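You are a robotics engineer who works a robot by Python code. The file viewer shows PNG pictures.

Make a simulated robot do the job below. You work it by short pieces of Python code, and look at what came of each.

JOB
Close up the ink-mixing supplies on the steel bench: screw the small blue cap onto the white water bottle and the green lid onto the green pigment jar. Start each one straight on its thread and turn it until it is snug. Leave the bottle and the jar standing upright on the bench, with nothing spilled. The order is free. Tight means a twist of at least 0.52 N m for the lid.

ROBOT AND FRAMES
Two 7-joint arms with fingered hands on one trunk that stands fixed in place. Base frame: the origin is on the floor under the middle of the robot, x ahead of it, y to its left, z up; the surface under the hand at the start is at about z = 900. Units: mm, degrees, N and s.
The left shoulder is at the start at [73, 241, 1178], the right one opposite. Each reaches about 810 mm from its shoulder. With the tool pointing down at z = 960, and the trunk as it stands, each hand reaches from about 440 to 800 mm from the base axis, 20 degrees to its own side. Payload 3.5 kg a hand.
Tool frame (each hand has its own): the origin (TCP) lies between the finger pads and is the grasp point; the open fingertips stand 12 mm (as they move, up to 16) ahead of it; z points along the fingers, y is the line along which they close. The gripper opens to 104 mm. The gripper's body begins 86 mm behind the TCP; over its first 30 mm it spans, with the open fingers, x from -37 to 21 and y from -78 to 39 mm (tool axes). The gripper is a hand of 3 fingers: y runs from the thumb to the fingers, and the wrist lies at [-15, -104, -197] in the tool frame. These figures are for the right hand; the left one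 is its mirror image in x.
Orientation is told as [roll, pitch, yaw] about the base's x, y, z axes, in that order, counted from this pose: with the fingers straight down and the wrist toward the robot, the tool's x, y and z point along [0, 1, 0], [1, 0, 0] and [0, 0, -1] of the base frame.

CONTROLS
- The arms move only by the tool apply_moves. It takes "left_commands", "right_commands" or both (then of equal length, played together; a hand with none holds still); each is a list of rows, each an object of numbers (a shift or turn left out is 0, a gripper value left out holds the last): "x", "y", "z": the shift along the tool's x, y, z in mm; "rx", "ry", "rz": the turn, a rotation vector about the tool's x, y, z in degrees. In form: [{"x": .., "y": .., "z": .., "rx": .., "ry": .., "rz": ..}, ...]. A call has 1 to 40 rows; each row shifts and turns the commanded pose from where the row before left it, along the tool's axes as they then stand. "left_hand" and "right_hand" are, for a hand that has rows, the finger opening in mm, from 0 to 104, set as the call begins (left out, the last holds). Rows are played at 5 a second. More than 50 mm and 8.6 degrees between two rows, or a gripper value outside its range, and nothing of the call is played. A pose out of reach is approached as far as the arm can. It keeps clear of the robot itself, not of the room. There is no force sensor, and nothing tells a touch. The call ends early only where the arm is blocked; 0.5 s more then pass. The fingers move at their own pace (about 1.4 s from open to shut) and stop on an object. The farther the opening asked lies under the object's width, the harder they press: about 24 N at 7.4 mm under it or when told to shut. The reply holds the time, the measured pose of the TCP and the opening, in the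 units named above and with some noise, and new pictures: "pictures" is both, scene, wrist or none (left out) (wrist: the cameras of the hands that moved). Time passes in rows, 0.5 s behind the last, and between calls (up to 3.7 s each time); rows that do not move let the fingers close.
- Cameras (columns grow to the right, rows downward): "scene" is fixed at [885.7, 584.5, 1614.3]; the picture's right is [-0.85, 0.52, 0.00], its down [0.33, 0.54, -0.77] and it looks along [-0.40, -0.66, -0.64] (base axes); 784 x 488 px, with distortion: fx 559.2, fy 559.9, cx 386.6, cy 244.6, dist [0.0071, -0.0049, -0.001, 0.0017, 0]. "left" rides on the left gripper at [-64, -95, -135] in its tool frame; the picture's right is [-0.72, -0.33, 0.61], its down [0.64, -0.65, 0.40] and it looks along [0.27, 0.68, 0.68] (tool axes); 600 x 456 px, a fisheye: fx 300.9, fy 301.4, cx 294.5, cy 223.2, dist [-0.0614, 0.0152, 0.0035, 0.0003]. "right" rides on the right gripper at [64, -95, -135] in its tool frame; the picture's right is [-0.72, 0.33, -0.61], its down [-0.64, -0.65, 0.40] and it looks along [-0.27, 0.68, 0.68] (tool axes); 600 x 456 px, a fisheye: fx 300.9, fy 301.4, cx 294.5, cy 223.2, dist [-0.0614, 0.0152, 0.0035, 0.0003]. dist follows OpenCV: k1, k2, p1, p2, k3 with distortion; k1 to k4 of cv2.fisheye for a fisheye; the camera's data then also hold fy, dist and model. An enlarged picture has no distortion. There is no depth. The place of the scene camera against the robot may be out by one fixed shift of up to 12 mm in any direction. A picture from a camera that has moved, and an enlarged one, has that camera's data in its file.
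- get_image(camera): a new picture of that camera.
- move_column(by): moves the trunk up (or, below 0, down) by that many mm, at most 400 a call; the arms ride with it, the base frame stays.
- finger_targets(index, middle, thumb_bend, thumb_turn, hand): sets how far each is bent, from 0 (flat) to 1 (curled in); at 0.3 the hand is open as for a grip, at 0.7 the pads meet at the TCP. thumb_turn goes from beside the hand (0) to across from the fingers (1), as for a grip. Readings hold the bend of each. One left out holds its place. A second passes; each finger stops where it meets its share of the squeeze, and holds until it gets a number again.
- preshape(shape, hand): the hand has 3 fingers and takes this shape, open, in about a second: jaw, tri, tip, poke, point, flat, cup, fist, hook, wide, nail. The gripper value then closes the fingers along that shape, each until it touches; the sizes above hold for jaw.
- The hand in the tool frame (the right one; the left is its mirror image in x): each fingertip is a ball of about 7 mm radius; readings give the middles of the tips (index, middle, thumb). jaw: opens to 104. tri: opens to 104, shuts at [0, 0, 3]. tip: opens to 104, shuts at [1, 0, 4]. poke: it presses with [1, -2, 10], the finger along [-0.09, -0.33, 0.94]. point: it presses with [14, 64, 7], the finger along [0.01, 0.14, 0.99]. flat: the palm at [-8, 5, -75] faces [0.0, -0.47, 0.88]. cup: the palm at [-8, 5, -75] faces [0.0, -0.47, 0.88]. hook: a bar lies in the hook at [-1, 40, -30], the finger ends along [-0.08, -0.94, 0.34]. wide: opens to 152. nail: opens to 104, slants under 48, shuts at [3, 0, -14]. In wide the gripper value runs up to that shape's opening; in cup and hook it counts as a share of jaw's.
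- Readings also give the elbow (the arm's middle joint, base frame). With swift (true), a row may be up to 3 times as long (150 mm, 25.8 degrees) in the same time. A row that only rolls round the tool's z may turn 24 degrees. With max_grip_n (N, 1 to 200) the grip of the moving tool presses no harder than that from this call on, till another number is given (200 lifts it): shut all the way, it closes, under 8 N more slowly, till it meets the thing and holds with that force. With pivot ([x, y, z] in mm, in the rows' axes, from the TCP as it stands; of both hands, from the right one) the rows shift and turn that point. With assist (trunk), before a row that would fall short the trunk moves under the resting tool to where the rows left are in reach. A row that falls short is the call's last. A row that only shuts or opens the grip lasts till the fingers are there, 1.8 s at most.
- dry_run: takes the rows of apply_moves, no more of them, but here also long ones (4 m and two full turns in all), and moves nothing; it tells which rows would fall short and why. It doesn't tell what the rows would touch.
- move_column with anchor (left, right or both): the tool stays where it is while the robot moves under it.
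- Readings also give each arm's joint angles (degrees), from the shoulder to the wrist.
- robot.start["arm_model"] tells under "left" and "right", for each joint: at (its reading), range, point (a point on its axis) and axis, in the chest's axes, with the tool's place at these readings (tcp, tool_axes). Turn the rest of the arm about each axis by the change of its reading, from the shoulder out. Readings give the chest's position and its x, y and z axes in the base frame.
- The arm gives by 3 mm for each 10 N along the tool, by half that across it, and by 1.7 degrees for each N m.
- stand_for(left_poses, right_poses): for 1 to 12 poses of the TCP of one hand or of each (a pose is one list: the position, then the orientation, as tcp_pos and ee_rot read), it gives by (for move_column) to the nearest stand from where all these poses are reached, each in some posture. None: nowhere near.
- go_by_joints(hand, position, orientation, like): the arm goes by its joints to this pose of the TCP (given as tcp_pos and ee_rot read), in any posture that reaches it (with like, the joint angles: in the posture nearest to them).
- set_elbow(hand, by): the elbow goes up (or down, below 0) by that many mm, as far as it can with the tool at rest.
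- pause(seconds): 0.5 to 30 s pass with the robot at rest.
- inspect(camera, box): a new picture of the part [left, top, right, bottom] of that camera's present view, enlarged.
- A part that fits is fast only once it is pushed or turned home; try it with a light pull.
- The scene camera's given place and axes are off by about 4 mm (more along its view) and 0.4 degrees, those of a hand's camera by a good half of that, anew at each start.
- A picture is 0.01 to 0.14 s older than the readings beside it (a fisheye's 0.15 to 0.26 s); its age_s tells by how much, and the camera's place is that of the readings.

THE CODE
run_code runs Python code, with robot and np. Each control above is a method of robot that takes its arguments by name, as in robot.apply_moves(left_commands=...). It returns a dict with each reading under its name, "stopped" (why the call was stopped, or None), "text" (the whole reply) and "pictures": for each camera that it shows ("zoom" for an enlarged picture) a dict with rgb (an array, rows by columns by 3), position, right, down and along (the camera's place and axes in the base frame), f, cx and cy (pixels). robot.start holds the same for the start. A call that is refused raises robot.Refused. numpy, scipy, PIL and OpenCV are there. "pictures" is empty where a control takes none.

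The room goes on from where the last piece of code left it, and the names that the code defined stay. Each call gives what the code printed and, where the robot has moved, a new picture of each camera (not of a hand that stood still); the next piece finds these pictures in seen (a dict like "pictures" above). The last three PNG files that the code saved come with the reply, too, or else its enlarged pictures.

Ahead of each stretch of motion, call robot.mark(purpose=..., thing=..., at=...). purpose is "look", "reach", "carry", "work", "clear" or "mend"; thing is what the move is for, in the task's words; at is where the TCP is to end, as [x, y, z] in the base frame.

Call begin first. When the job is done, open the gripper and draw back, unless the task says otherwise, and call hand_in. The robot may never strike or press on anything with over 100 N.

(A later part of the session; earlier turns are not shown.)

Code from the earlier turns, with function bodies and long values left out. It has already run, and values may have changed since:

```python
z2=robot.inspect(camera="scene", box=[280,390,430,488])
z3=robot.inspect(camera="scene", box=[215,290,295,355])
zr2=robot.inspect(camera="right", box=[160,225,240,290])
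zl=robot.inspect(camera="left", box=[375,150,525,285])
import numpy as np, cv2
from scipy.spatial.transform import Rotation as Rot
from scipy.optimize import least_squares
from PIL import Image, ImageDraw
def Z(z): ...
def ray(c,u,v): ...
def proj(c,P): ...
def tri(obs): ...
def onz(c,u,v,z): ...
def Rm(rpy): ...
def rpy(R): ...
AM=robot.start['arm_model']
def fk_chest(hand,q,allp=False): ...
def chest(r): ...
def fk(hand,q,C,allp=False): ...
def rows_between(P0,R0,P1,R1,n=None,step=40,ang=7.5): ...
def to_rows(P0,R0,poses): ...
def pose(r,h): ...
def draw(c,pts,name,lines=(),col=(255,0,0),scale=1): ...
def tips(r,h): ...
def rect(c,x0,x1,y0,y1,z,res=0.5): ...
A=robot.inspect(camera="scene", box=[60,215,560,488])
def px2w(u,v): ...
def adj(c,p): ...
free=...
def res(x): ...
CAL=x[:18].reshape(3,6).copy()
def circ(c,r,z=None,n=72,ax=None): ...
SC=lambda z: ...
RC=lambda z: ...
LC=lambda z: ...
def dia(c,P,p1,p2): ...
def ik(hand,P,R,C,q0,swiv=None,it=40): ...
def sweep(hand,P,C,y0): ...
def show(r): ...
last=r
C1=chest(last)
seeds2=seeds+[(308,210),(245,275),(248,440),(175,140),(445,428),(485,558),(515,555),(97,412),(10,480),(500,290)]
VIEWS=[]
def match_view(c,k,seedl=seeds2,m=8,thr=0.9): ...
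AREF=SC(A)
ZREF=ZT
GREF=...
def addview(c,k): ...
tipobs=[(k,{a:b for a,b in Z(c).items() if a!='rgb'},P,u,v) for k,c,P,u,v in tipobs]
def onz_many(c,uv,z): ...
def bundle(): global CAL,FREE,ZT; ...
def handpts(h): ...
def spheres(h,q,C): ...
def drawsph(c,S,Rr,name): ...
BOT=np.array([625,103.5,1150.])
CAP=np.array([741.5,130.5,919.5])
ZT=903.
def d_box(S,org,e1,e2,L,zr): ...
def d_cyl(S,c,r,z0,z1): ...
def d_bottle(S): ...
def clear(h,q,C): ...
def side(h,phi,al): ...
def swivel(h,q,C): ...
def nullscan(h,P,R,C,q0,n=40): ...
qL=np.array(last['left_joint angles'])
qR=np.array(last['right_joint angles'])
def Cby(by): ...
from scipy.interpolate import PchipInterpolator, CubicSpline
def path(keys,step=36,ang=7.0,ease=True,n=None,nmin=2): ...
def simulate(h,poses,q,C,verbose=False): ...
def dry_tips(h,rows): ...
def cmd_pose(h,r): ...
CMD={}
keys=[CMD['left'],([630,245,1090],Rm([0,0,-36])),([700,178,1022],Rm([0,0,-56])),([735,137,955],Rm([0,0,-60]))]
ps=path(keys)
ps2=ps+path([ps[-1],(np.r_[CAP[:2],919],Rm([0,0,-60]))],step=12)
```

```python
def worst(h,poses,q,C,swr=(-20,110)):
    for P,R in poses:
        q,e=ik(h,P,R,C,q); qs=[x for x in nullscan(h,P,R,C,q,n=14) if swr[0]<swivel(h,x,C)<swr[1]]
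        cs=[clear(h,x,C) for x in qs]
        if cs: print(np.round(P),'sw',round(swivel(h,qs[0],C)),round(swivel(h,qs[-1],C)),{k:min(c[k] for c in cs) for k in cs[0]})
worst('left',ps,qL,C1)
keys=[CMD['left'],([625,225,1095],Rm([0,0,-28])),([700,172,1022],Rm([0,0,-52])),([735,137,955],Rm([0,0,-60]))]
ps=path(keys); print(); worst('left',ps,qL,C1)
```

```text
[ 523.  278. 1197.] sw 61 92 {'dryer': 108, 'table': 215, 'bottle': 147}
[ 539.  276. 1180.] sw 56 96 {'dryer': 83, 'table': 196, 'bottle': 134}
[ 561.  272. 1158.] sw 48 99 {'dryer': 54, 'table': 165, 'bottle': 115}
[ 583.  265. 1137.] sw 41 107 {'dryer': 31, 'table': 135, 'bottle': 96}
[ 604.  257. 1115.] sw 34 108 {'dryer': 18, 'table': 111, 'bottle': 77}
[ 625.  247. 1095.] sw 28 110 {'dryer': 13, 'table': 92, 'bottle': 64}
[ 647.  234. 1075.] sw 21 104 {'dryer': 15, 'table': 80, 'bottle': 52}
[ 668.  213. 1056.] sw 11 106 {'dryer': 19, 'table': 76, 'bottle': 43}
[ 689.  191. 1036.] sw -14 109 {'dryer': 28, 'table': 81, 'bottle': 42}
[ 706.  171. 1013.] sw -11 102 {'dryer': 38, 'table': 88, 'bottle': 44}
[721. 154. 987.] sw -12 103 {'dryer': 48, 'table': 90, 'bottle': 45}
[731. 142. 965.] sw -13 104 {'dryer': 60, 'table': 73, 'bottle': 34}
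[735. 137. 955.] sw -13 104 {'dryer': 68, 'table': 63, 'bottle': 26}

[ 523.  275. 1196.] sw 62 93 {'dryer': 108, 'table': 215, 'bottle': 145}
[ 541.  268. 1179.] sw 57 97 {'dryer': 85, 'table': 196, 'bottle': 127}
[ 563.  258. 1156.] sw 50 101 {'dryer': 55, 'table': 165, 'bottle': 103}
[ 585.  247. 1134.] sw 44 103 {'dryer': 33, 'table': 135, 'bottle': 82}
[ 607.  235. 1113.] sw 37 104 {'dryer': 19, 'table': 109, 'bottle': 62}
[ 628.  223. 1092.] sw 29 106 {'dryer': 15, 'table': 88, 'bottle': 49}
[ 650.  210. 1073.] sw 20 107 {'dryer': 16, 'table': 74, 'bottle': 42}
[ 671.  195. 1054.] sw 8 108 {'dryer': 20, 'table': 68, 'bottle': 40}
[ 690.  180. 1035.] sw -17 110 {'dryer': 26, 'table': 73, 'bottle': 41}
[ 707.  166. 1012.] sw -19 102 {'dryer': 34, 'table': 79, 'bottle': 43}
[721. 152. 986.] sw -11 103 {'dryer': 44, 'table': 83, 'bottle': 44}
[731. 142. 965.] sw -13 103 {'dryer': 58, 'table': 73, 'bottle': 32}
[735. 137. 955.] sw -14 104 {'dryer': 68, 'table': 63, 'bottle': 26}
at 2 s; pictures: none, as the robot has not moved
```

```python
def dev(r,h):
    P,R=pose(r,h); Pc,Rc=CMD[h]; return P-Pc,np.degrees(Rot.from_matrix(R@Rc.T).as_rotvec())
def go(left=None,right=None,lh=None,rh=None,quiet=False,**kw):
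    global last
    n=max(len(left or []),len(right or [])); a={}
    for h,ps,op in (('left',left,lh),('right',right,rh)):
        if ps is None and op is None: continue
        ps=list(ps or []); ps+= [ps[-1] if ps else CMD[h]]*(max(n,1)-len(ps))
        a[h+'_commands']=to_rows(*CMD[h],ps); a['_'+h]=ps[-1]
        if op is not None: a[h+'_hand']=op
    ends={h:a.pop('_'+h) for h in ('left','right') if '_'+h in a}
    r=robot.apply_moves(**a,**kw); last=r
    for h in ends: CMD[h]=(np.array(ends[h][0],float),ends[h][1])
    if not quiet: print(r['text'])
    elif r['stopped']: print('STOPPED',r['text'])
    for h in ('left','right'):
        if h+'_tcp_pos' in r: print(h,'measured-commanded',*dev(r,h),'open',r[h+'_opening'])
    return r
robot.mark(purpose="reach",thing="small blue cap",at=[741,130,919])
r=go(left=ps,lh=62)
```

```text
t: 5.5
left_tcp_pos: [736.0, 137.7, 953.6]
left_ee_rot: [-0.1, 0.2, -59.6]
left_opening: 63.1
left_shape: jaw
left_bend: [0.46, 0.46, 0.46, 0.99]
left_fingertips: [[-6.0, 37.7, 3.6], [11.9, 37.4, 4.5], [-0.3, -38.5, 2.9]]
left_joint angles: [116.6, 8.1, -67.1, 19.5, 97.4, -81.2, -47.6]
left_elbow: [428.9, 256.6, 1082.9]
right_tcp_pos: [558.0, -101.3, 1138.3]
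right_ee_rot: [-0.1, 0.0, -0.1]
right_opening: 103.5
right_shape: jaw
right_bend: [0.3, 0.3, 0.3, 0.97]
right_fingertips: [[5.9, 57.8, 2.6], [-10.7, 58.4, 4.5], [0.0, -59.4, 2.2]]
right_joint angles: [130.3, 19.7, -57.8, 85.7, 72.6, -115.3, 58.1]
right_elbow: [394.6, -318.0, 1150.1]
left joints allow a turn about the tool's z of: [0.0, -110.0]
trunk travel left (down, up): [-125.0, 629.0]
chest position: [109.4, -0.3, 1031.1]
chest axes: [[0.9518, -0.0001, -0.3068], [0.0, 1.0, 0.0], [0.3068, 0.0, 0.9518]]
left measured-commanded [ 1.   0.7 -1.4] [0.12 0.19 0.4 ] open 63.1
right measured-commanded [-0.18  0.6   0.24] [-0.08 -0.02 -0.15] open 103.5
at 6 s; pictures: scene, left
```

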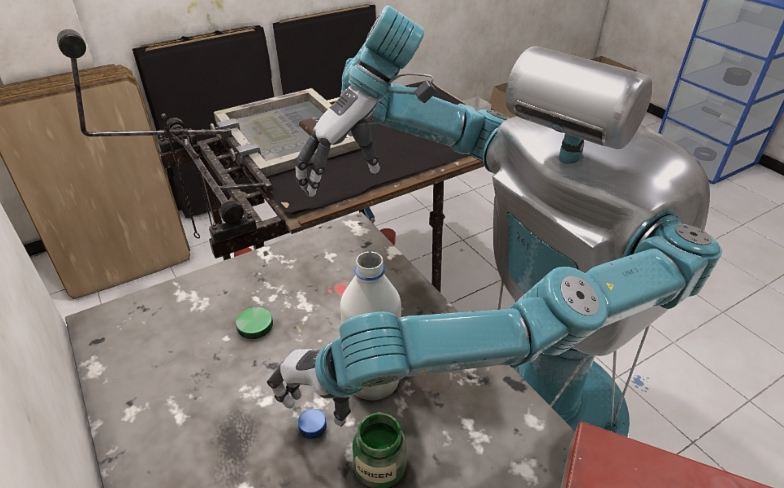

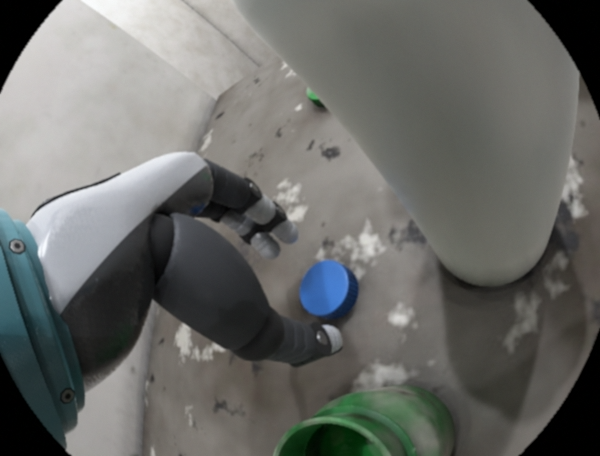

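```python
Cc3=robot.inspect(camera="left", box=[230,150,450,400])
addview(Cc3,2)
bundle()
zl3=robot.inspect(camera="left", box=[240,200,380,370])
zs3=robot.inspect(camera="scene", box=[260,360,380,450])
T=tips(last,'left'); capn=FREE[2]
draw(LC(zl3),T,'a.png',[circ(capn,20),circ(capn,20,ZT)])
draw(SC(zs3),T,'b.png',[circ(capn,20),circ(capn,20,ZT)])
```

```text
view 2 0 marks
[[-5.44 -8.01 -1.59  0.06 -0.04 -0.05]
 [ 3.62 -3.04  0.72  0.07  0.05 -0.09]
 [ 1.77  0.24  5.33 -0.17  0.39 -0.  ]] 
table 904.7690562455417 +- 2.3814220593238304 dz 0.20026129896101497 
 [[ 624.53  103.51 1150.77]
 [ 687.71  232.27  985.13]
 [ 740.51  130.21  920.13]
 [ 740.14  -99.02  918.46]] 
 [1.21 1.07 2.   1.45 1.24 2.29 1.57 1.25 2.7  1.56 1.49 2.63] rms 0.7150794635998987
at 6 s; pictures: a.png, b.png
```

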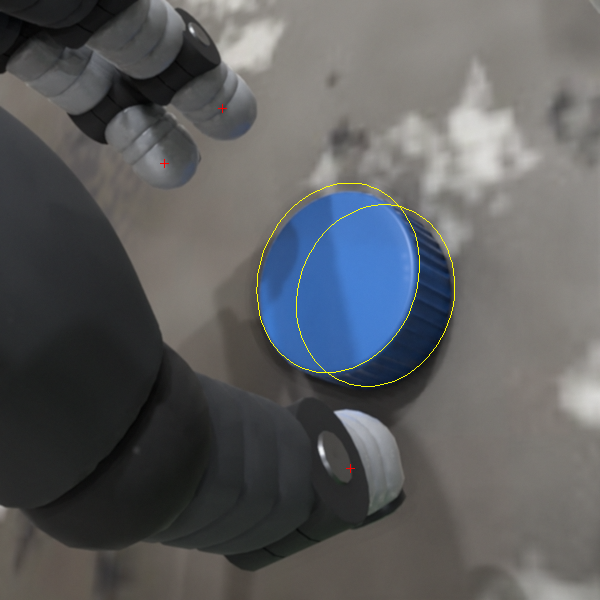

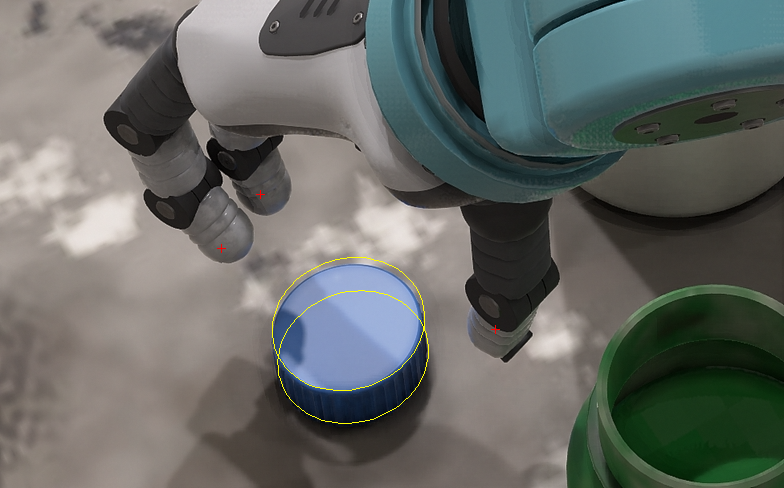

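```python
def colmask(c,col):
    hsv=cv2.cvtColor(cv2.GaussianBlur(Z(c)['rgb'],(0,0),0.8),cv2.COLOR_RGB2HSV).astype(int)
    if col=='blue': m=(hsv[...,0]>98)&(hsv[...,0]<125)&(hsv[...,1]>55)
    else: m=(hsv[...,0]>45)&(hsv[...,0]<85)&(hsv[...,1]>60)
    return m.astype(np.uint8)
def outline(c,col,seed,n=60):
    m=colmask(c,col); m=cv2.morphologyEx(m,cv2.MORPH_CLOSE,np.ones((3,3),np.uint8))
    cs,_=cv2.findContours(m,cv2.RETR_EXTERNAL,cv2.CHAIN_APPROX_NONE)
    cs=[k for k in cs if cv2.pointPolygonTest(k,tuple(map(float,seed)),False)>=0]
    k=cs[0][:,0].astype(float); return k[np.linspace(0,len(k)-1,n).astype(int)]
def hull_dist(c,pts,top,r,h,ax=(0,0,1)):
    ax=np.array(ax,float)/np.linalg.norm(ax)
    uv=proj(c,np.vstack([circ(top,r,ax=ax,n=90),circ(np.array(top)-ax*h,r,ax=ax,n=90)]))
    idx=cv2.convexHull(uv.astype(np.float32),returnPoints=False)[:,0]; H=uv[idx]; E=np.roll(H,-1,0)-H; L=np.linalg.norm(E,axis=1); ok=L>1e-6
    N=np.stack([E[:,1],-E[:,0]],1)[ok]/L[ok,None]; H=H[ok]
    if ((H.mean(0)-H)*N).sum(1).mean()>0: N=-N
    d=((pts[:,None,:]-H[None])*N[None]).sum(2).max(1)
    return d*((np.array(top)-Z(c)['position'])@Z(c)['along'])/Z(c)['f']
def strip(c): return {a:b for a,b in Z(c).items() if a!='rgb'}
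seeds2=seeds2+[(245,262),(246,288),(203,326),(292,215),(322,200),(343,255),(235,350)]
SEEDPX=np.array([proj(AREF,np.r_[px2w(u,v)[:2],ZREF])[0] for u,v in seeds2])
Cc3=robot.inspect(camera="left", box=[230,130,450,400])
im=rect(LC(Cc3),600,900,-50,250,ZT,0.5)[0]; im0=rect(SC(A),600,900,-50,250,ZT,0.5)[0]
Image.fromarray(np.hstack([im0,im])).save('a.png')
oc1=outline(zl3,'blue',(330,280)); oc2=outline(z2,'blue',(178,151)); oc3=outline(zl,'blue',(190,276))
for c,o,nm in ((zl3,oc1,'b.png'),(z2,oc2,'c.png')):
    i=Z(c)['rgb'].copy()
    for u,v in o: cv2.circle(i,(int(u),int(v)),1,(255,0,0),-1)
    Image.fromarray(i).save(nm)
```

```text
at 6 s; pictures: a.png, b.png, c.png
```

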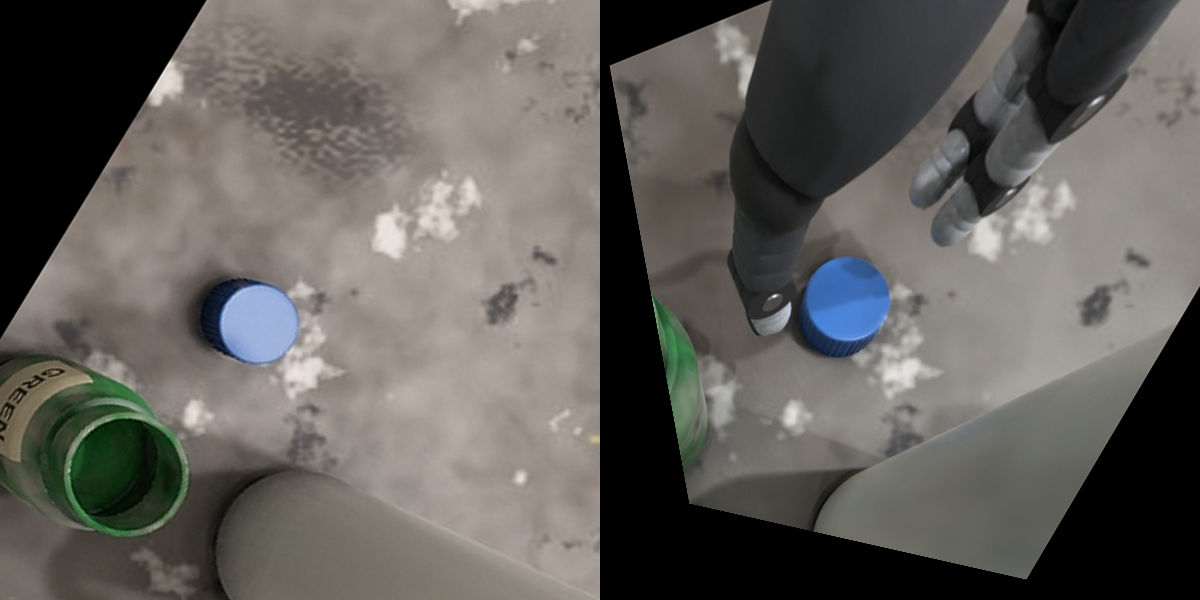

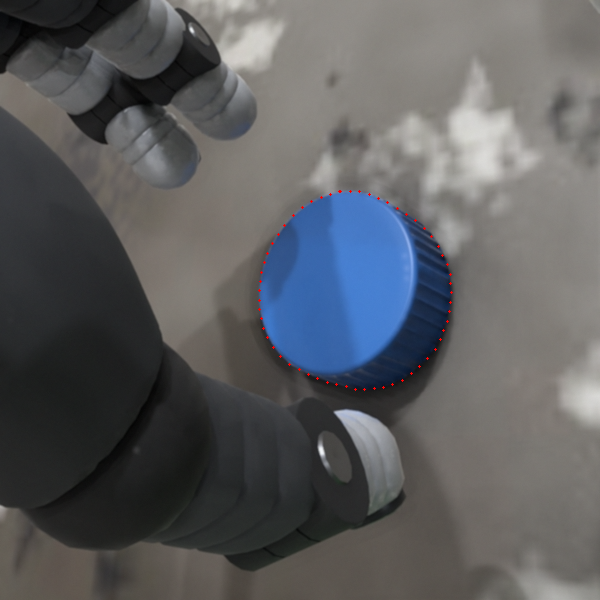

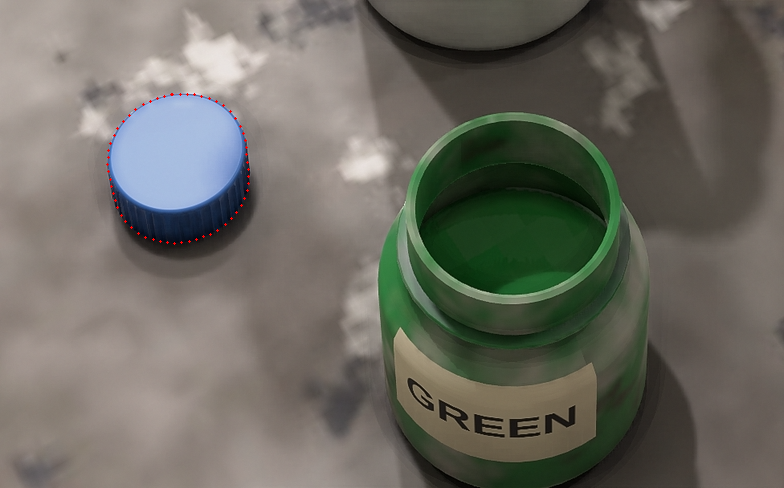

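```python
seeds2=seeds2+[(198,308),(350,251),(371,228),(260,285),(332,197),(258,250),(252,310),(320,207)]
SEEDPX=np.array([proj(AREF,np.r_[px2w(u,v)[:2],ZREF])[0] for u,v in seeds2])
def match_view(c,k,m=6,thr=0.88,h=10):
    ca=adj(c,CAL[k]); im=rect(ca,430,1000,-270,350,ZT,1.0)[0]; gg=cv2.GaussianBlur(cv2.cvtColor(im,cv2.COLOR_RGB2GRAY).astype(np.float32),(0,0),1.1)
    out=[]; Wn=onz_many(SC(A),SEEDPX,ZT)
    for n,(u,v) in enumerate(seeds2):
        if u<h+m+4 or v<h+m+4 or u>620-h-m-4 or v>570-h-m-4: continue
        T=GREF[v-h:v+h+1,u-h:u+h+1]
        if T.std()<9: continue
        uu,vv=int(round(350-Wn[n,1])),int(round(1000-Wn[n,0])); a0,a1,b0,b1=uu-h-m,uu+h+m+1,vv-h-m,vv+h+m+1
        if min(a0,b0)<0 or (im[b0:b1,a0:a1].sum(2)==0).any(): continue
        if (px2w(u,v)-ca['position'])@ca['along']<0: continue
        r=cv2.matchTemplate(gg[b0:b1,a0:a1],T,cv2.TM_CCOEFF_NORMED); j,i=np.unravel_index(r.argmax(),r.shape)
        if r.max()>thr and 0<i<r.shape[1]-1 and 0<j<r.shape[0]-1:
            di=0.5*(r[j,i-1]-r[j,i+1])/(r[j,i-1]-2*r[j,i]+r[j,i+1]); dj=0.5*(r[j-1,i]-r[j+1,i])/(r[j-1,i]-2*r[j,i]+r[j+1,i])
            P=px2w(a0+i+di+h,b0+j+dj+h); P[2]=ZT
            out.append((n,)+tuple(proj(ca,P)[0]))
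    return out
addview(Cc3,2); iv=len(VIEWS)-1
T=tips(last,'left')
tipobs+=[(2,strip(zl3),T[0],228,111),(2,strip(zl3),T[1],167,157),(0,strip(zs3),T[1],227,237),(0,strip(zs3),T[0],265,190)]
SIL=[('cap',0,None,strip(z2),oc2),('cap',2,iv,strip(zl3),oc1),('lid',0,None,strip(z3),outline(z3,'green',(384,225))),('lid',1,0,strip(zr2),outline(zr2,'green',(327,284)))]
DIM=np.array([20,17,30.3,15.])
def bundle():
    global CAL,ZT,FREE,DIM,VERR
    nv=len(VIEWS)
    def res(x):
        p=x[:18].reshape(3,6); zt=x[18]; dz=x[19]; F=x[20:32].reshape(4,3); D=x[32:34]; V=x[34:].reshape(-1,6); r=[]
        W=onz_many(adj(A,p[0]),SEEDPX,zt)
        for (k,c,m),v in zip(VIEWS,V):
            ca=adj(adj(c,p[k]),v); Wm=W[m[:,0].astype(int)]; Q=onz_many(ca,m[:,1:],zt)
            r+=list(((Q-Wm)[:,:2]/0.4).ravel())+list(v[:3]/0.5)+list(v[3:]/0.08)
        for o,P in zip(free[:2],F):
            for k,c,u,v in o:
                ca=adj(c,p[k]); ca=ca if k==0 else adj(ca,V[k-1])
                r+=list((proj(ca,P)[0]-[u,v])/(Z(c)['f']/1000))
        for nm,k,iv,c,o in SIL:
            ca=adj(c,p[k]); ca=ca if iv is None else adj(ca,V[iv]); j=0 if nm=='cap' else 1
            r+=list(hull_dist(ca,o,F[2+j],D[j],F[2+j,2]-zt)/0.8)
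        for k,c,P,u,v in tipobs:
            d=np.linalg.norm(P-c['position']); r+=list((proj(adj(c,p[k]),P+[0,0,-dz])[0]-[u,v])*d/c['f']/1.5)
        r+=list(p[0,:3]/7)+list(p[0,3:]/0.3)
        for k in (1,2): r+=list(p[k,:3]/2)+list(p[k,3:]/0.25)
        r+=[(zt-900)/5,dz/3]
        return np.array(r)
    x0=np.r_[CAL.ravel(),ZT,0,FREE.ravel(),DIM[0],DIM[2],np.zeros(6*nv)]
    sol=least_squares(res,x0,loss='soft_l1',max_nfev=40); x=sol.x
    CAL=x[:18].reshape(3,6).copy(); ZT=x[18]; FREE=x[20:32].reshape(4,3); VERR=x[34:].reshape(-1,6)
    DIM=np.array([x[32],FREE[2,2]-ZT,x[33],FREE[3,2]-ZT])
    sd=np.sqrt(np.diag(np.linalg.inv(sol.jac.T@sol.jac)))
    print(CAL,'\ntable',ZT,'+-',sd[18],'dz',x[19],'\n',FREE,'\n',sd[20:32],'DIM',DIM,'rms',np.sqrt(np.mean(sol.fun**2)),'\nlast view err',VERR[-1])
bundle()
draw(LC(zl3),T,'a.png',[circ(FREE[2],DIM[0]),circ(FREE[2],DIM[0],ZT)])
draw(SC(zs3),T,'b.png',[circ(FREE[2],DIM[0]),circ(FREE[2],DIM[0],ZT)])
```

```text
view 2 15 marks
[[-6.3  -7.82 -4.82  0.03 -0.02 -0.07]
 [ 3.95 -2.68  0.91  0.08  0.06 -0.1 ]
 [ 1.61  0.35  3.99 -0.16  0.29  0.01]] 
table 902.8172259296514 +- 1.9106997845610432 dz 0.0053248021993028 
 [[ 624.85  103.29 1150.3 ]
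 [ 688.52  232.74  983.63]
 [ 742.69  131.05  917.97]
 [ 742.36  -98.76  912.96]] 
 [0.74 0.64 1.91 0.84 0.78 1.99 0.67 0.69 1.93 0.74 0.9  2.05] DIM [19.79 15.16 29.9  10.15] rms 2.8813133032579117 
last view err [-0.24 -0.   -0.49  0.07 -0.04 -0.  ]
at 6 s; pictures: a.png, b.png
```

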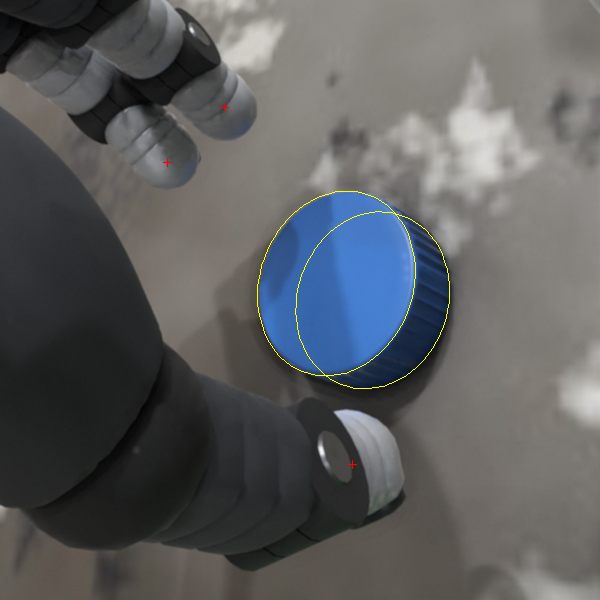

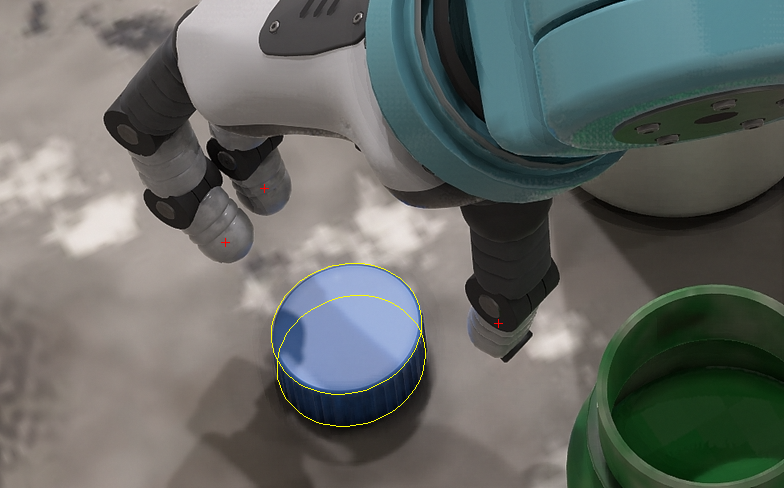

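```python
CAP=FREE[2].copy(); BOT=FREE[0].copy(); JAR=FREE[1].copy()
R=Rm([0,0,-60]); Pg=CAP-R@np.array([2.5,0.2,0])-np.array([0.6,0.4,0]); Pg[2]=917.2
ps=path([CMD['left'],(Pg+[-0.5,0.5,16],R),(Pg,R)],step=12)
print(Pg,[np.round(p[0],1).tolist() for p in ps]); simulate('left',ps,last['left_joint angles'],chest(last))
print(robot.dry_run(left_commands=to_rows(*CMD['left'],ps))['text'])
robot.mark(purpose="reach",thing="small blue cap",at=Pg.round().tolist())
r=go(left=ps,quiet=True); print(r['left_tcp_pos'],r['left_fingertips'])
zl4=robot.inspect(camera="left", box=[220,200,360,370])
zs4=robot.inspect(camera="scene", box=[260,370,380,460])
```

```text
[739.83 129.58 917.2 ] [[735.9, 135.5, 952.0], [737.6, 132.8, 945.6], [739.0, 130.5, 936.7], [739.6, 129.8, 927.6], [739.8, 129.6, 920.5], [739.8, 129.6, 917.2]]
left rows 6 max ik err 0.0 {'dryer': 61, 'table': 25, 'bottle': 18}
every row is in reach
left fingertips at the last pose, as now bent (base frame): [[754.0, 94.0, 913.0], [769.0, 102.0, 913.0], [721.0, 163.0, 914.0]]
left measured-commanded [ 1.47 -0.78  1.1 ] [-0.05  0.09 -0.1 ] open 63.1
right measured-commanded [0.02 0.3  0.04] [-0.08 -0.02 -0.15] open 103.5
[741.3, 128.8, 918.3] [[-6.0, 37.7, 3.6], [11.9, 37.4, 4.5], [-0.3, -38.5, 2.9]]
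at 7 s; pictures: scene, left, 229_zoom.png, 230_zoom.png
```

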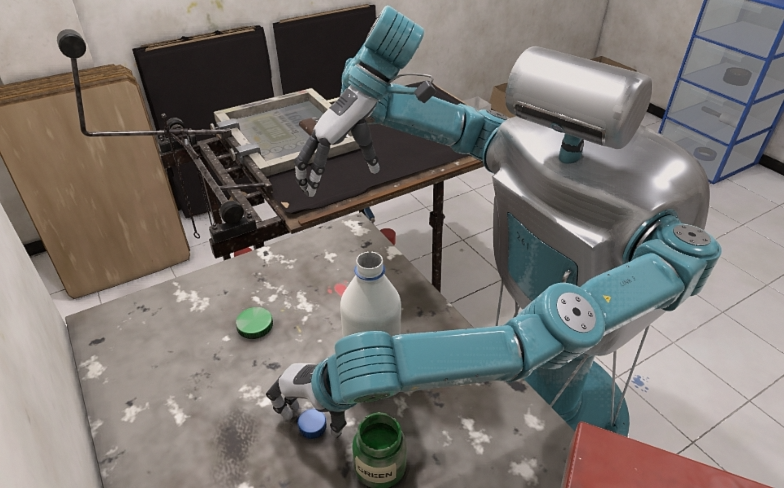

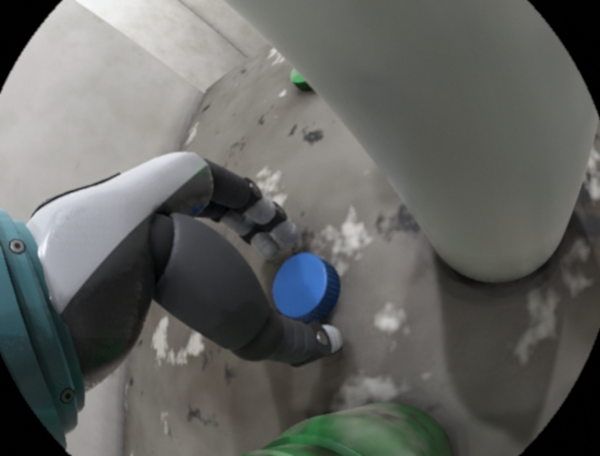

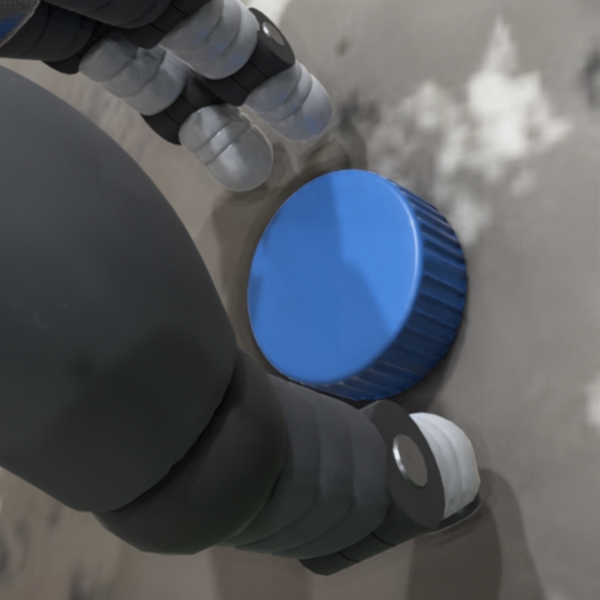

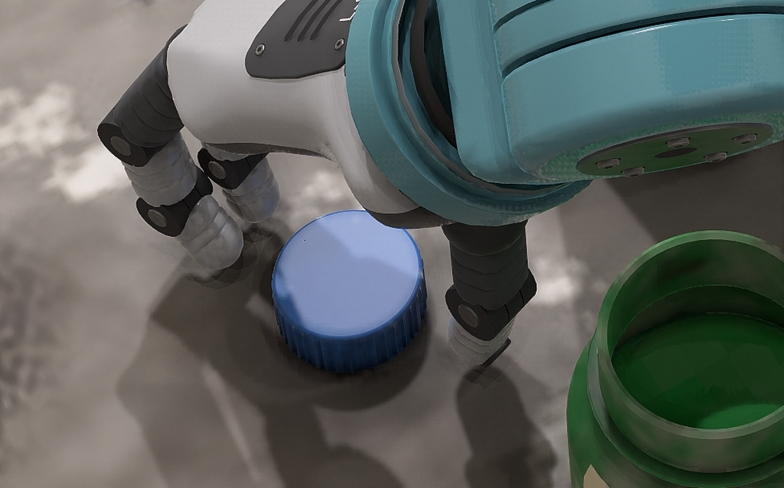

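```python
P,R=CMD['left']; Pg=P+[-0.4,0.3,-2.6]
r=go(left=[(Pg,R)]*4,lh=0)
zl4=robot.inspect(camera="left", box=[220,200,360,370])
zs4=robot.inspect(camera="scene", box=[260,370,380,460])
```

```text
t: 8.3
left_tcp_pos: [738.8, 130.7, 915.3]
left_ee_rot: [-0.1, 0.0, -60.1]
left_opening: 31.3
left_shape: jaw
left_bend: [0.57, 0.58, 0.57, 1.0]
left_fingertips: [[-5.4, 22.4, 4.6], [11.2, 22.4, 4.4], [-0.4, -26.9, 3.5]]
left_joint angles: [111.6, 10.2, -66.6, 25.9, 96.1, -77.6, -45.9]
left_elbow: [427.0, 270.6, 1056.8]
right_tcp_pos: [558.1, -101.4, 1138.1]
right_ee_rot: [-0.1, 0.0, -0.1]
right_opening: 103.5
right_shape: jaw
right_bend: [0.3, 0.3, 0.3, 0.97]
right_fingertips: [[5.9, 57.8, 2.6], [-10.7, 58.4, 4.5], [0.0, -59.4, 2.2]]
right_joint angles: [130.3, 19.7, -57.8, 85.7, 72.6, -115.3, 58.1]
right_elbow: [394.6, -318.0, 1150.1]
left joints allow a turn about the tool's z of: [0.0, -110.0]
trunk travel left (down, up): [-125.0, 629.0]
chest position: [109.5, -0.3, 1031.1]
chest axes: [[0.9517, 0.0, -0.3069], [0.0, 1.0, 0.0], [0.3069, 0.0, 0.9517]]
left measured-commanded [-0.63  0.82  0.7 ] [-0.05  0.09 -0.1 ] open 31.3
right measured-commanded [-0.08  0.5   0.04] [-0.08 -0.02 -0.15] open 103.5
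at 8 s; pictures: scene, left, 233_zoom.png, 234_zoom.png
```

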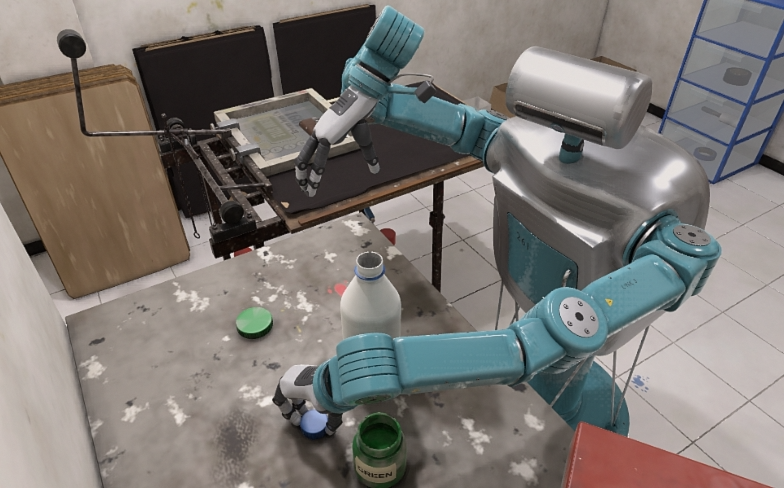

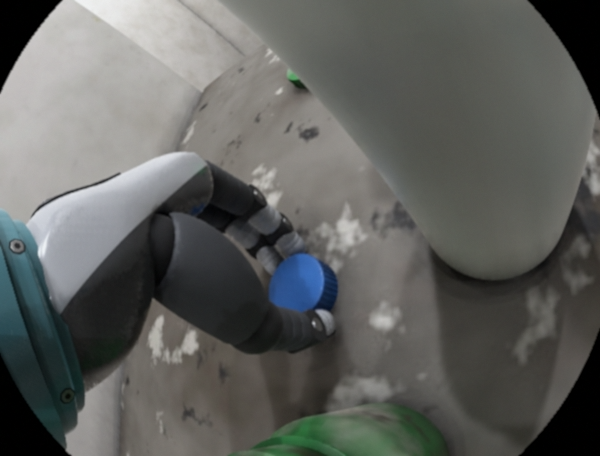

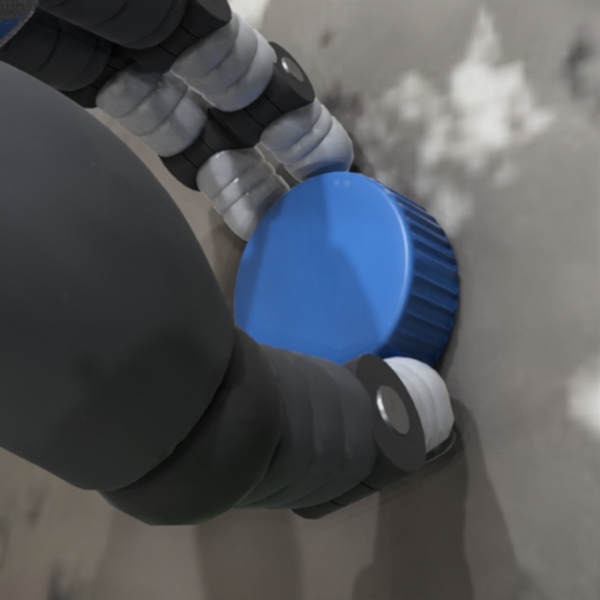

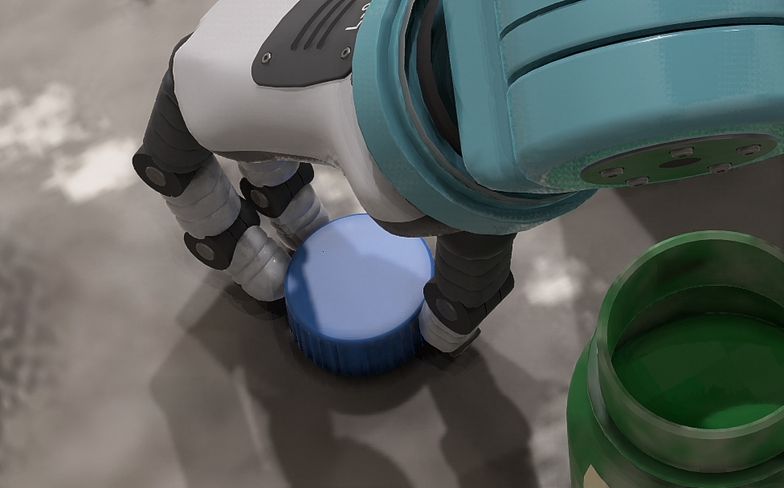

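```python
P,R=CMD['left']
keys=[CMD['left'],(P+[-1,1,20],R),([727,146,975],Rm([0,0,-58])),([695,182,1030],Rm([0,0,-48])),([645,205,1068],Rm([0,0,-22]))]
ps=path(keys,step=30,ang=7)
qL=simulate('left',ps,last['left_joint angles'],chest(last),True)
worst('left',ps[-4:],qL,chest(last))
print(robot.dry_run(left_commands=to_rows(*CMD['left'],ps))['text'])
C2=Cby(-30); q,e=ik('left',ps[-1][0]+[0,0,120],ps[-1][1],C2,qL,it=100); print(e,q)
```

```text
[739. 130. 924.] [  0.   0. -60.] 0.0 [113.   9. -66.  23.  96. -78. -47.] {'dryer': 64, 'table': 32, 'bottle': 18}
[737. 133. 944.] [  0.   0. -60.] 0.0 [115.   9. -66.  22.  96. -80. -46.] {'dryer': 71, 'table': 52, 'bottle': 20}
[730. 143. 968.] [  0.   0. -58.] 0.0 [117.  12. -66.  28.  96. -82. -41.] {'dryer': 60, 'table': 77, 'bottle': 34}
[720. 155. 991.] [  0.   0. -55.] 0.0 [118.  17. -67.  37.  96. -83. -34.] {'dryer': 49, 'table': 100, 'bottle': 45}
[ 708.  170. 1013.] [  0.   0. -52.] 0.0 [119.  22. -67.  45.  95. -84. -27.] {'dryer': 44, 'table': 121, 'bottle': 47}
[ 695.  182. 1030.] [  0.   0. -48.] 0.0 [120.  26. -67.  52.  94. -84. -20.] {'dryer': 42, 'table': 134, 'bottle': 45}
[ 683.  190. 1043.] [  0.   0. -42.] 0.0 [121.  30. -68.  59.  92. -84. -10.] {'dryer': 42, 'table': 139, 'bottle': 47}
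[ 671.  197. 1054.] [  0.   0. -35.] 0.0 [123.  33. -69.  66.  90. -85.  -0.] {'dryer': 43, 'table': 145, 'bottle': 47}
[ 659.  202. 1063.] [  0.   0. -29.] 0.0 [124.  35. -70.  71.  88. -86.   9.] {'dryer': 46, 'table': 151, 'bottle': 49}
[ 649.  204. 1067.] [  0.   0. -24.] 0.0 [126.  37. -70.  75.  86. -87.  16.] {'dryer': 49, 'table': 155, 'bottle': 50}
[ 645.  205. 1068.] [  0.   0. -22.] 0.0 [126.  38. -71.  77.  85. -87.  19.] {'dryer': 50, 'table': 157, 'bottle': 50}
left rows 11 max ik err 0.0 {'dryer': 42, 'table': 32, 'bottle': 18}
[ 671.  197. 1054.] sw 9 104 {'dryer': 19, 'table': 63, 'bottle': 47}
[ 659.  202. 1063.] sw 20 104 {'dryer': 17, 'table': 65, 'bottle': 49}
[ 649.  204. 1067.] sw 24 105 {'dryer': 15, 'table': 65, 'bottle': 50}
[ 645.  205. 1068.] sw 27 105 {'dryer': 15, 'table': 66, 'bottle': 50}
every row is in reach
left fingertips at the last pose, as now bent (base frame): [[665.0, 191.0, 1063.0], [670.0, 207.0, 1064.0], [620.0, 215.0, 1064.0]]
0.0017458179005940971 [119.42  30.75 -73.95  62.19  85.73 -83.97  11.02]
at 8 s; pictures: scene
```

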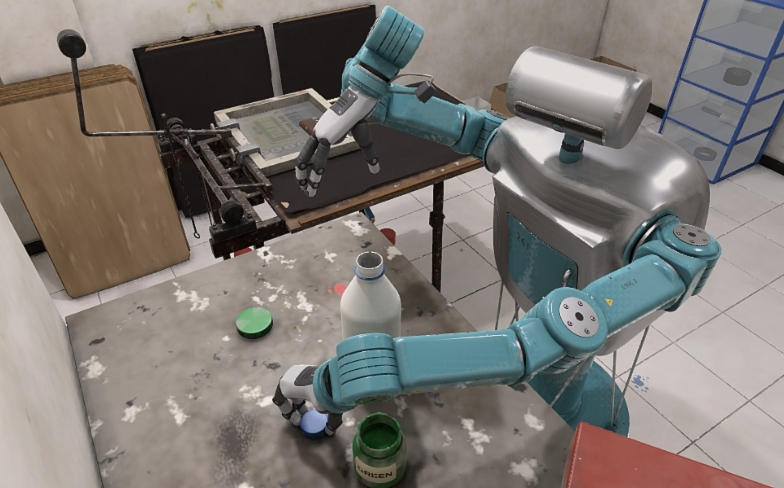

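```python
robot.mark(purpose="carry",thing="small blue cap",at=[625,103,1165])
r=go(left=ps,quiet=True)
assert r['stopped'] is None and 28<r['left_opening']<35
r=robot.move_column(by=120,anchor="right"); print(r['text']); last=r
for h in ('left','right'):
    CMD[h]=cmd_pose(h,last); print(h,CMD[h][0],rpy(CMD[h][1]))
```

```text
left measured-commanded [-0.9 -0.1  0.2] [ 0.04  0.09 -0.  ] open 28.5
right measured-commanded [0.02 0.4  0.04] [-0.08 -0.02 -0.15] open 103.5
t: 13.5
left_tcp_pos: [644.6, 205.1, 1188.2]
left_ee_rot: [-0.1, -0.1, -22.0]
left_opening: 29.5
left_shape: jaw
left_bend: [0.6, 0.59, 0.57, 1.0]
left_fingertips: [[-6.1, 21.3, 3.7], [11.4, 21.8, 4.5], [0.5, -25.0, 3.4]]
left_joint angles: [106.1, 23.8, -44.6, 61.6, 62.7, -97.3, 6.6]
left_elbow: [365.6, 346.6, 1198.9]
right_tcp_pos: [557.5, -101.5, 1136.0]
right_ee_rot: [-0.1, 0.0, -0.1]
right_opening: 103.5
right_shape: jaw
right_bend: [0.3, 0.3, 0.3, 0.97]
right_fingertips: [[5.9, 57.8, 2.6], [-10.7, 58.4, 4.5], [0.0, -59.4, 2.2]]
right_joint angles: [109.1, 25.5, -66.1, 95.4, 65.5, -102.4, 61.8]
right_elbow: [360.9, -346.6, 1203.6]
trunk travel left (down, up): [-245.0, 509.0]
chest position: [61.5, 1.2, 1151.7]
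chest axes: [[0.9847, 0.0, -0.1744], [0.0, 1.0, -0.0001], [0.1744, 0.0001, 0.9847]]
left [ 645.38  205.14 1188.15] [ -0.     0.01 -22.02]
right [ 558.18 -101.9  1138.06] [-0.02  0.02  0.05]
at 13 s; pictures: scene, left
```

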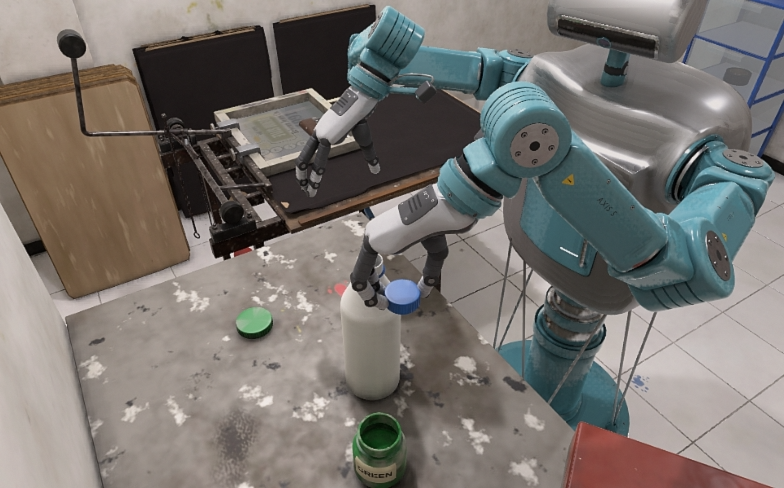

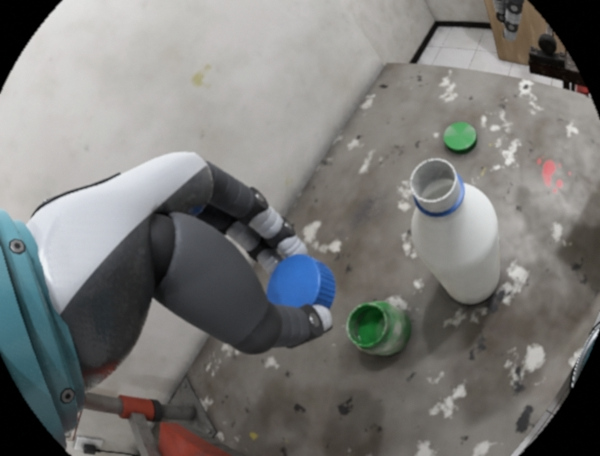

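```python
C2=chest(last)
zs5=robot.inspect(camera="scene", box=[345,255,455,330])
zl5=robot.inspect(camera="left", box=[240,220,360,350])
print(proj(RC(robot.get_image(camera='right')['pictures']['right']),[[645,205,1184],BOT]))
zr5=robot.inspect(camera="right", box=[100,0,220,80])
```

```text
[[ 93.73 -53.47]
 [124.16  28.45]]
at 13 s; pictures: 253_zoom.png, 254_zoom.png, 256_zoom.png
```

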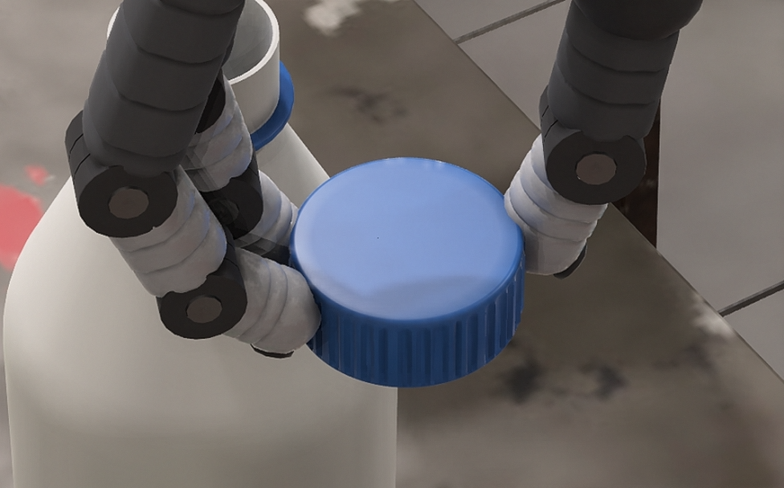

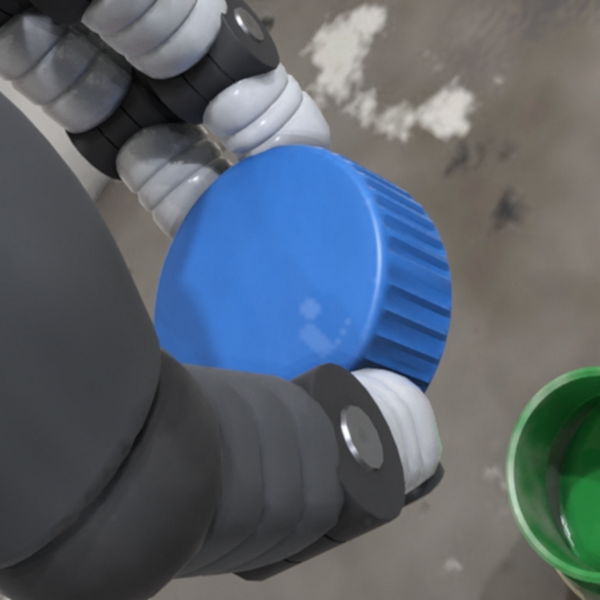

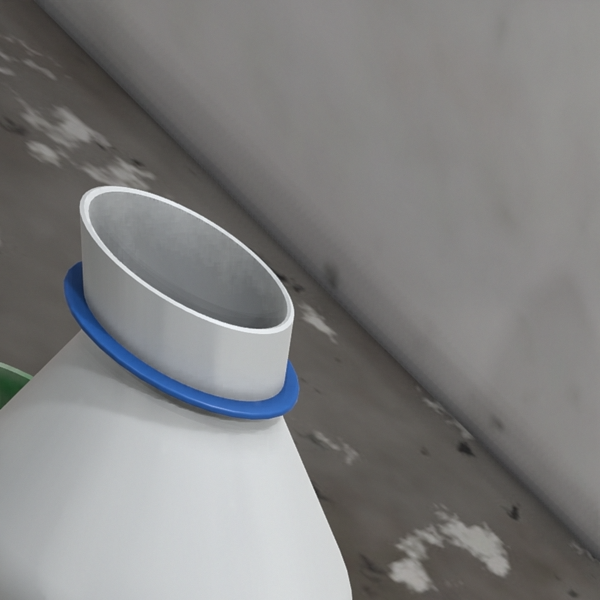

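```python
def fit_cyl(views,top0,r,h,fix_ax=False,freeh=True,verbose=True):
    def res(x):
        ax=[x[3],x[4],1]; hh=x[5] if freeh else h; rr=x[6]
        out=[hull_dist(c,o,x[:3],rr,hh,ax)/0.15 for c,o in views]
        return np.concatenate(out+[[x[3]/(1e-4 if fix_ax else 0.2),x[4]/(1e-4 if fix_ax else 0.2),(x[5]-h)/0.7,(x[6]-r)/0.3]])
    s=least_squares(res,np.r_[top0,0,0,h,r],loss='soft_l1'); s=least_squares(res,s.x,loss='cauchy'); x=s.x
    sd=np.sqrt(np.diag(np.linalg.pinv(s.jac.T@s.jac)))
    ax=np.array([x[3],x[4],1]); ax/=np.linalg.norm(ax)
    if verbose: print('top',x[:3],'tilt deg',np.degrees(x[3:5]),'h',round(x[5],2),'r',round(x[6],2),'sd',sd[:3],np.degrees(sd[3:5]),'med res',np.median(np.abs(s.fun))*0.15)
    return x[:3],ax,x[5],x[6]
o1=outline(zs5,'blue',(400,240),120); o1=o1[~((o1[:,0]<325)&(o1[:,1]>262)&(o1[:,1]<350))&~((o1[:,0]>500)&(o1[:,1]<270))]
o2=outline(zl5,'blue',(300,250),120); o2=o2[~((o2[:,1]>330)&(o2[:,0]<430))]
top,ax,hh,rr=fit_cyl([(SC(zs5),o1),(LC(zl5),o2)],[645,205,1191],19.8,16)
P,R=pose(last,'left'); print('in tool',R.T@(top-P),R.T@ax)
draw(SC(zs5),[],'a.png',[circ(top,rr,ax=ax),circ(top-ax*hh,rr,ax=ax)])
draw(LC(zl5),[],'b.png',[circ(top,rr,ax=ax),circ(top-ax*hh,rr,ax=ax)])
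draw(RC(zr5),[],'c.png',[circ(BOT,17),circ(BOT,20.3,BOT[2]-15.5)])
```

```text
top [ 645.1   210.79 1191.36] tilt deg [1.34 1.48] h 13.79 r 20.18 sd [0.05 0.05 0.07] [0.27 0.31] med res 0.064391207397327
in tool [ 5.46 -1.66 -3.17] [ 0.03  0.01 -1.  ]
at 13 s; pictures: a.png, b.png, c.png
```

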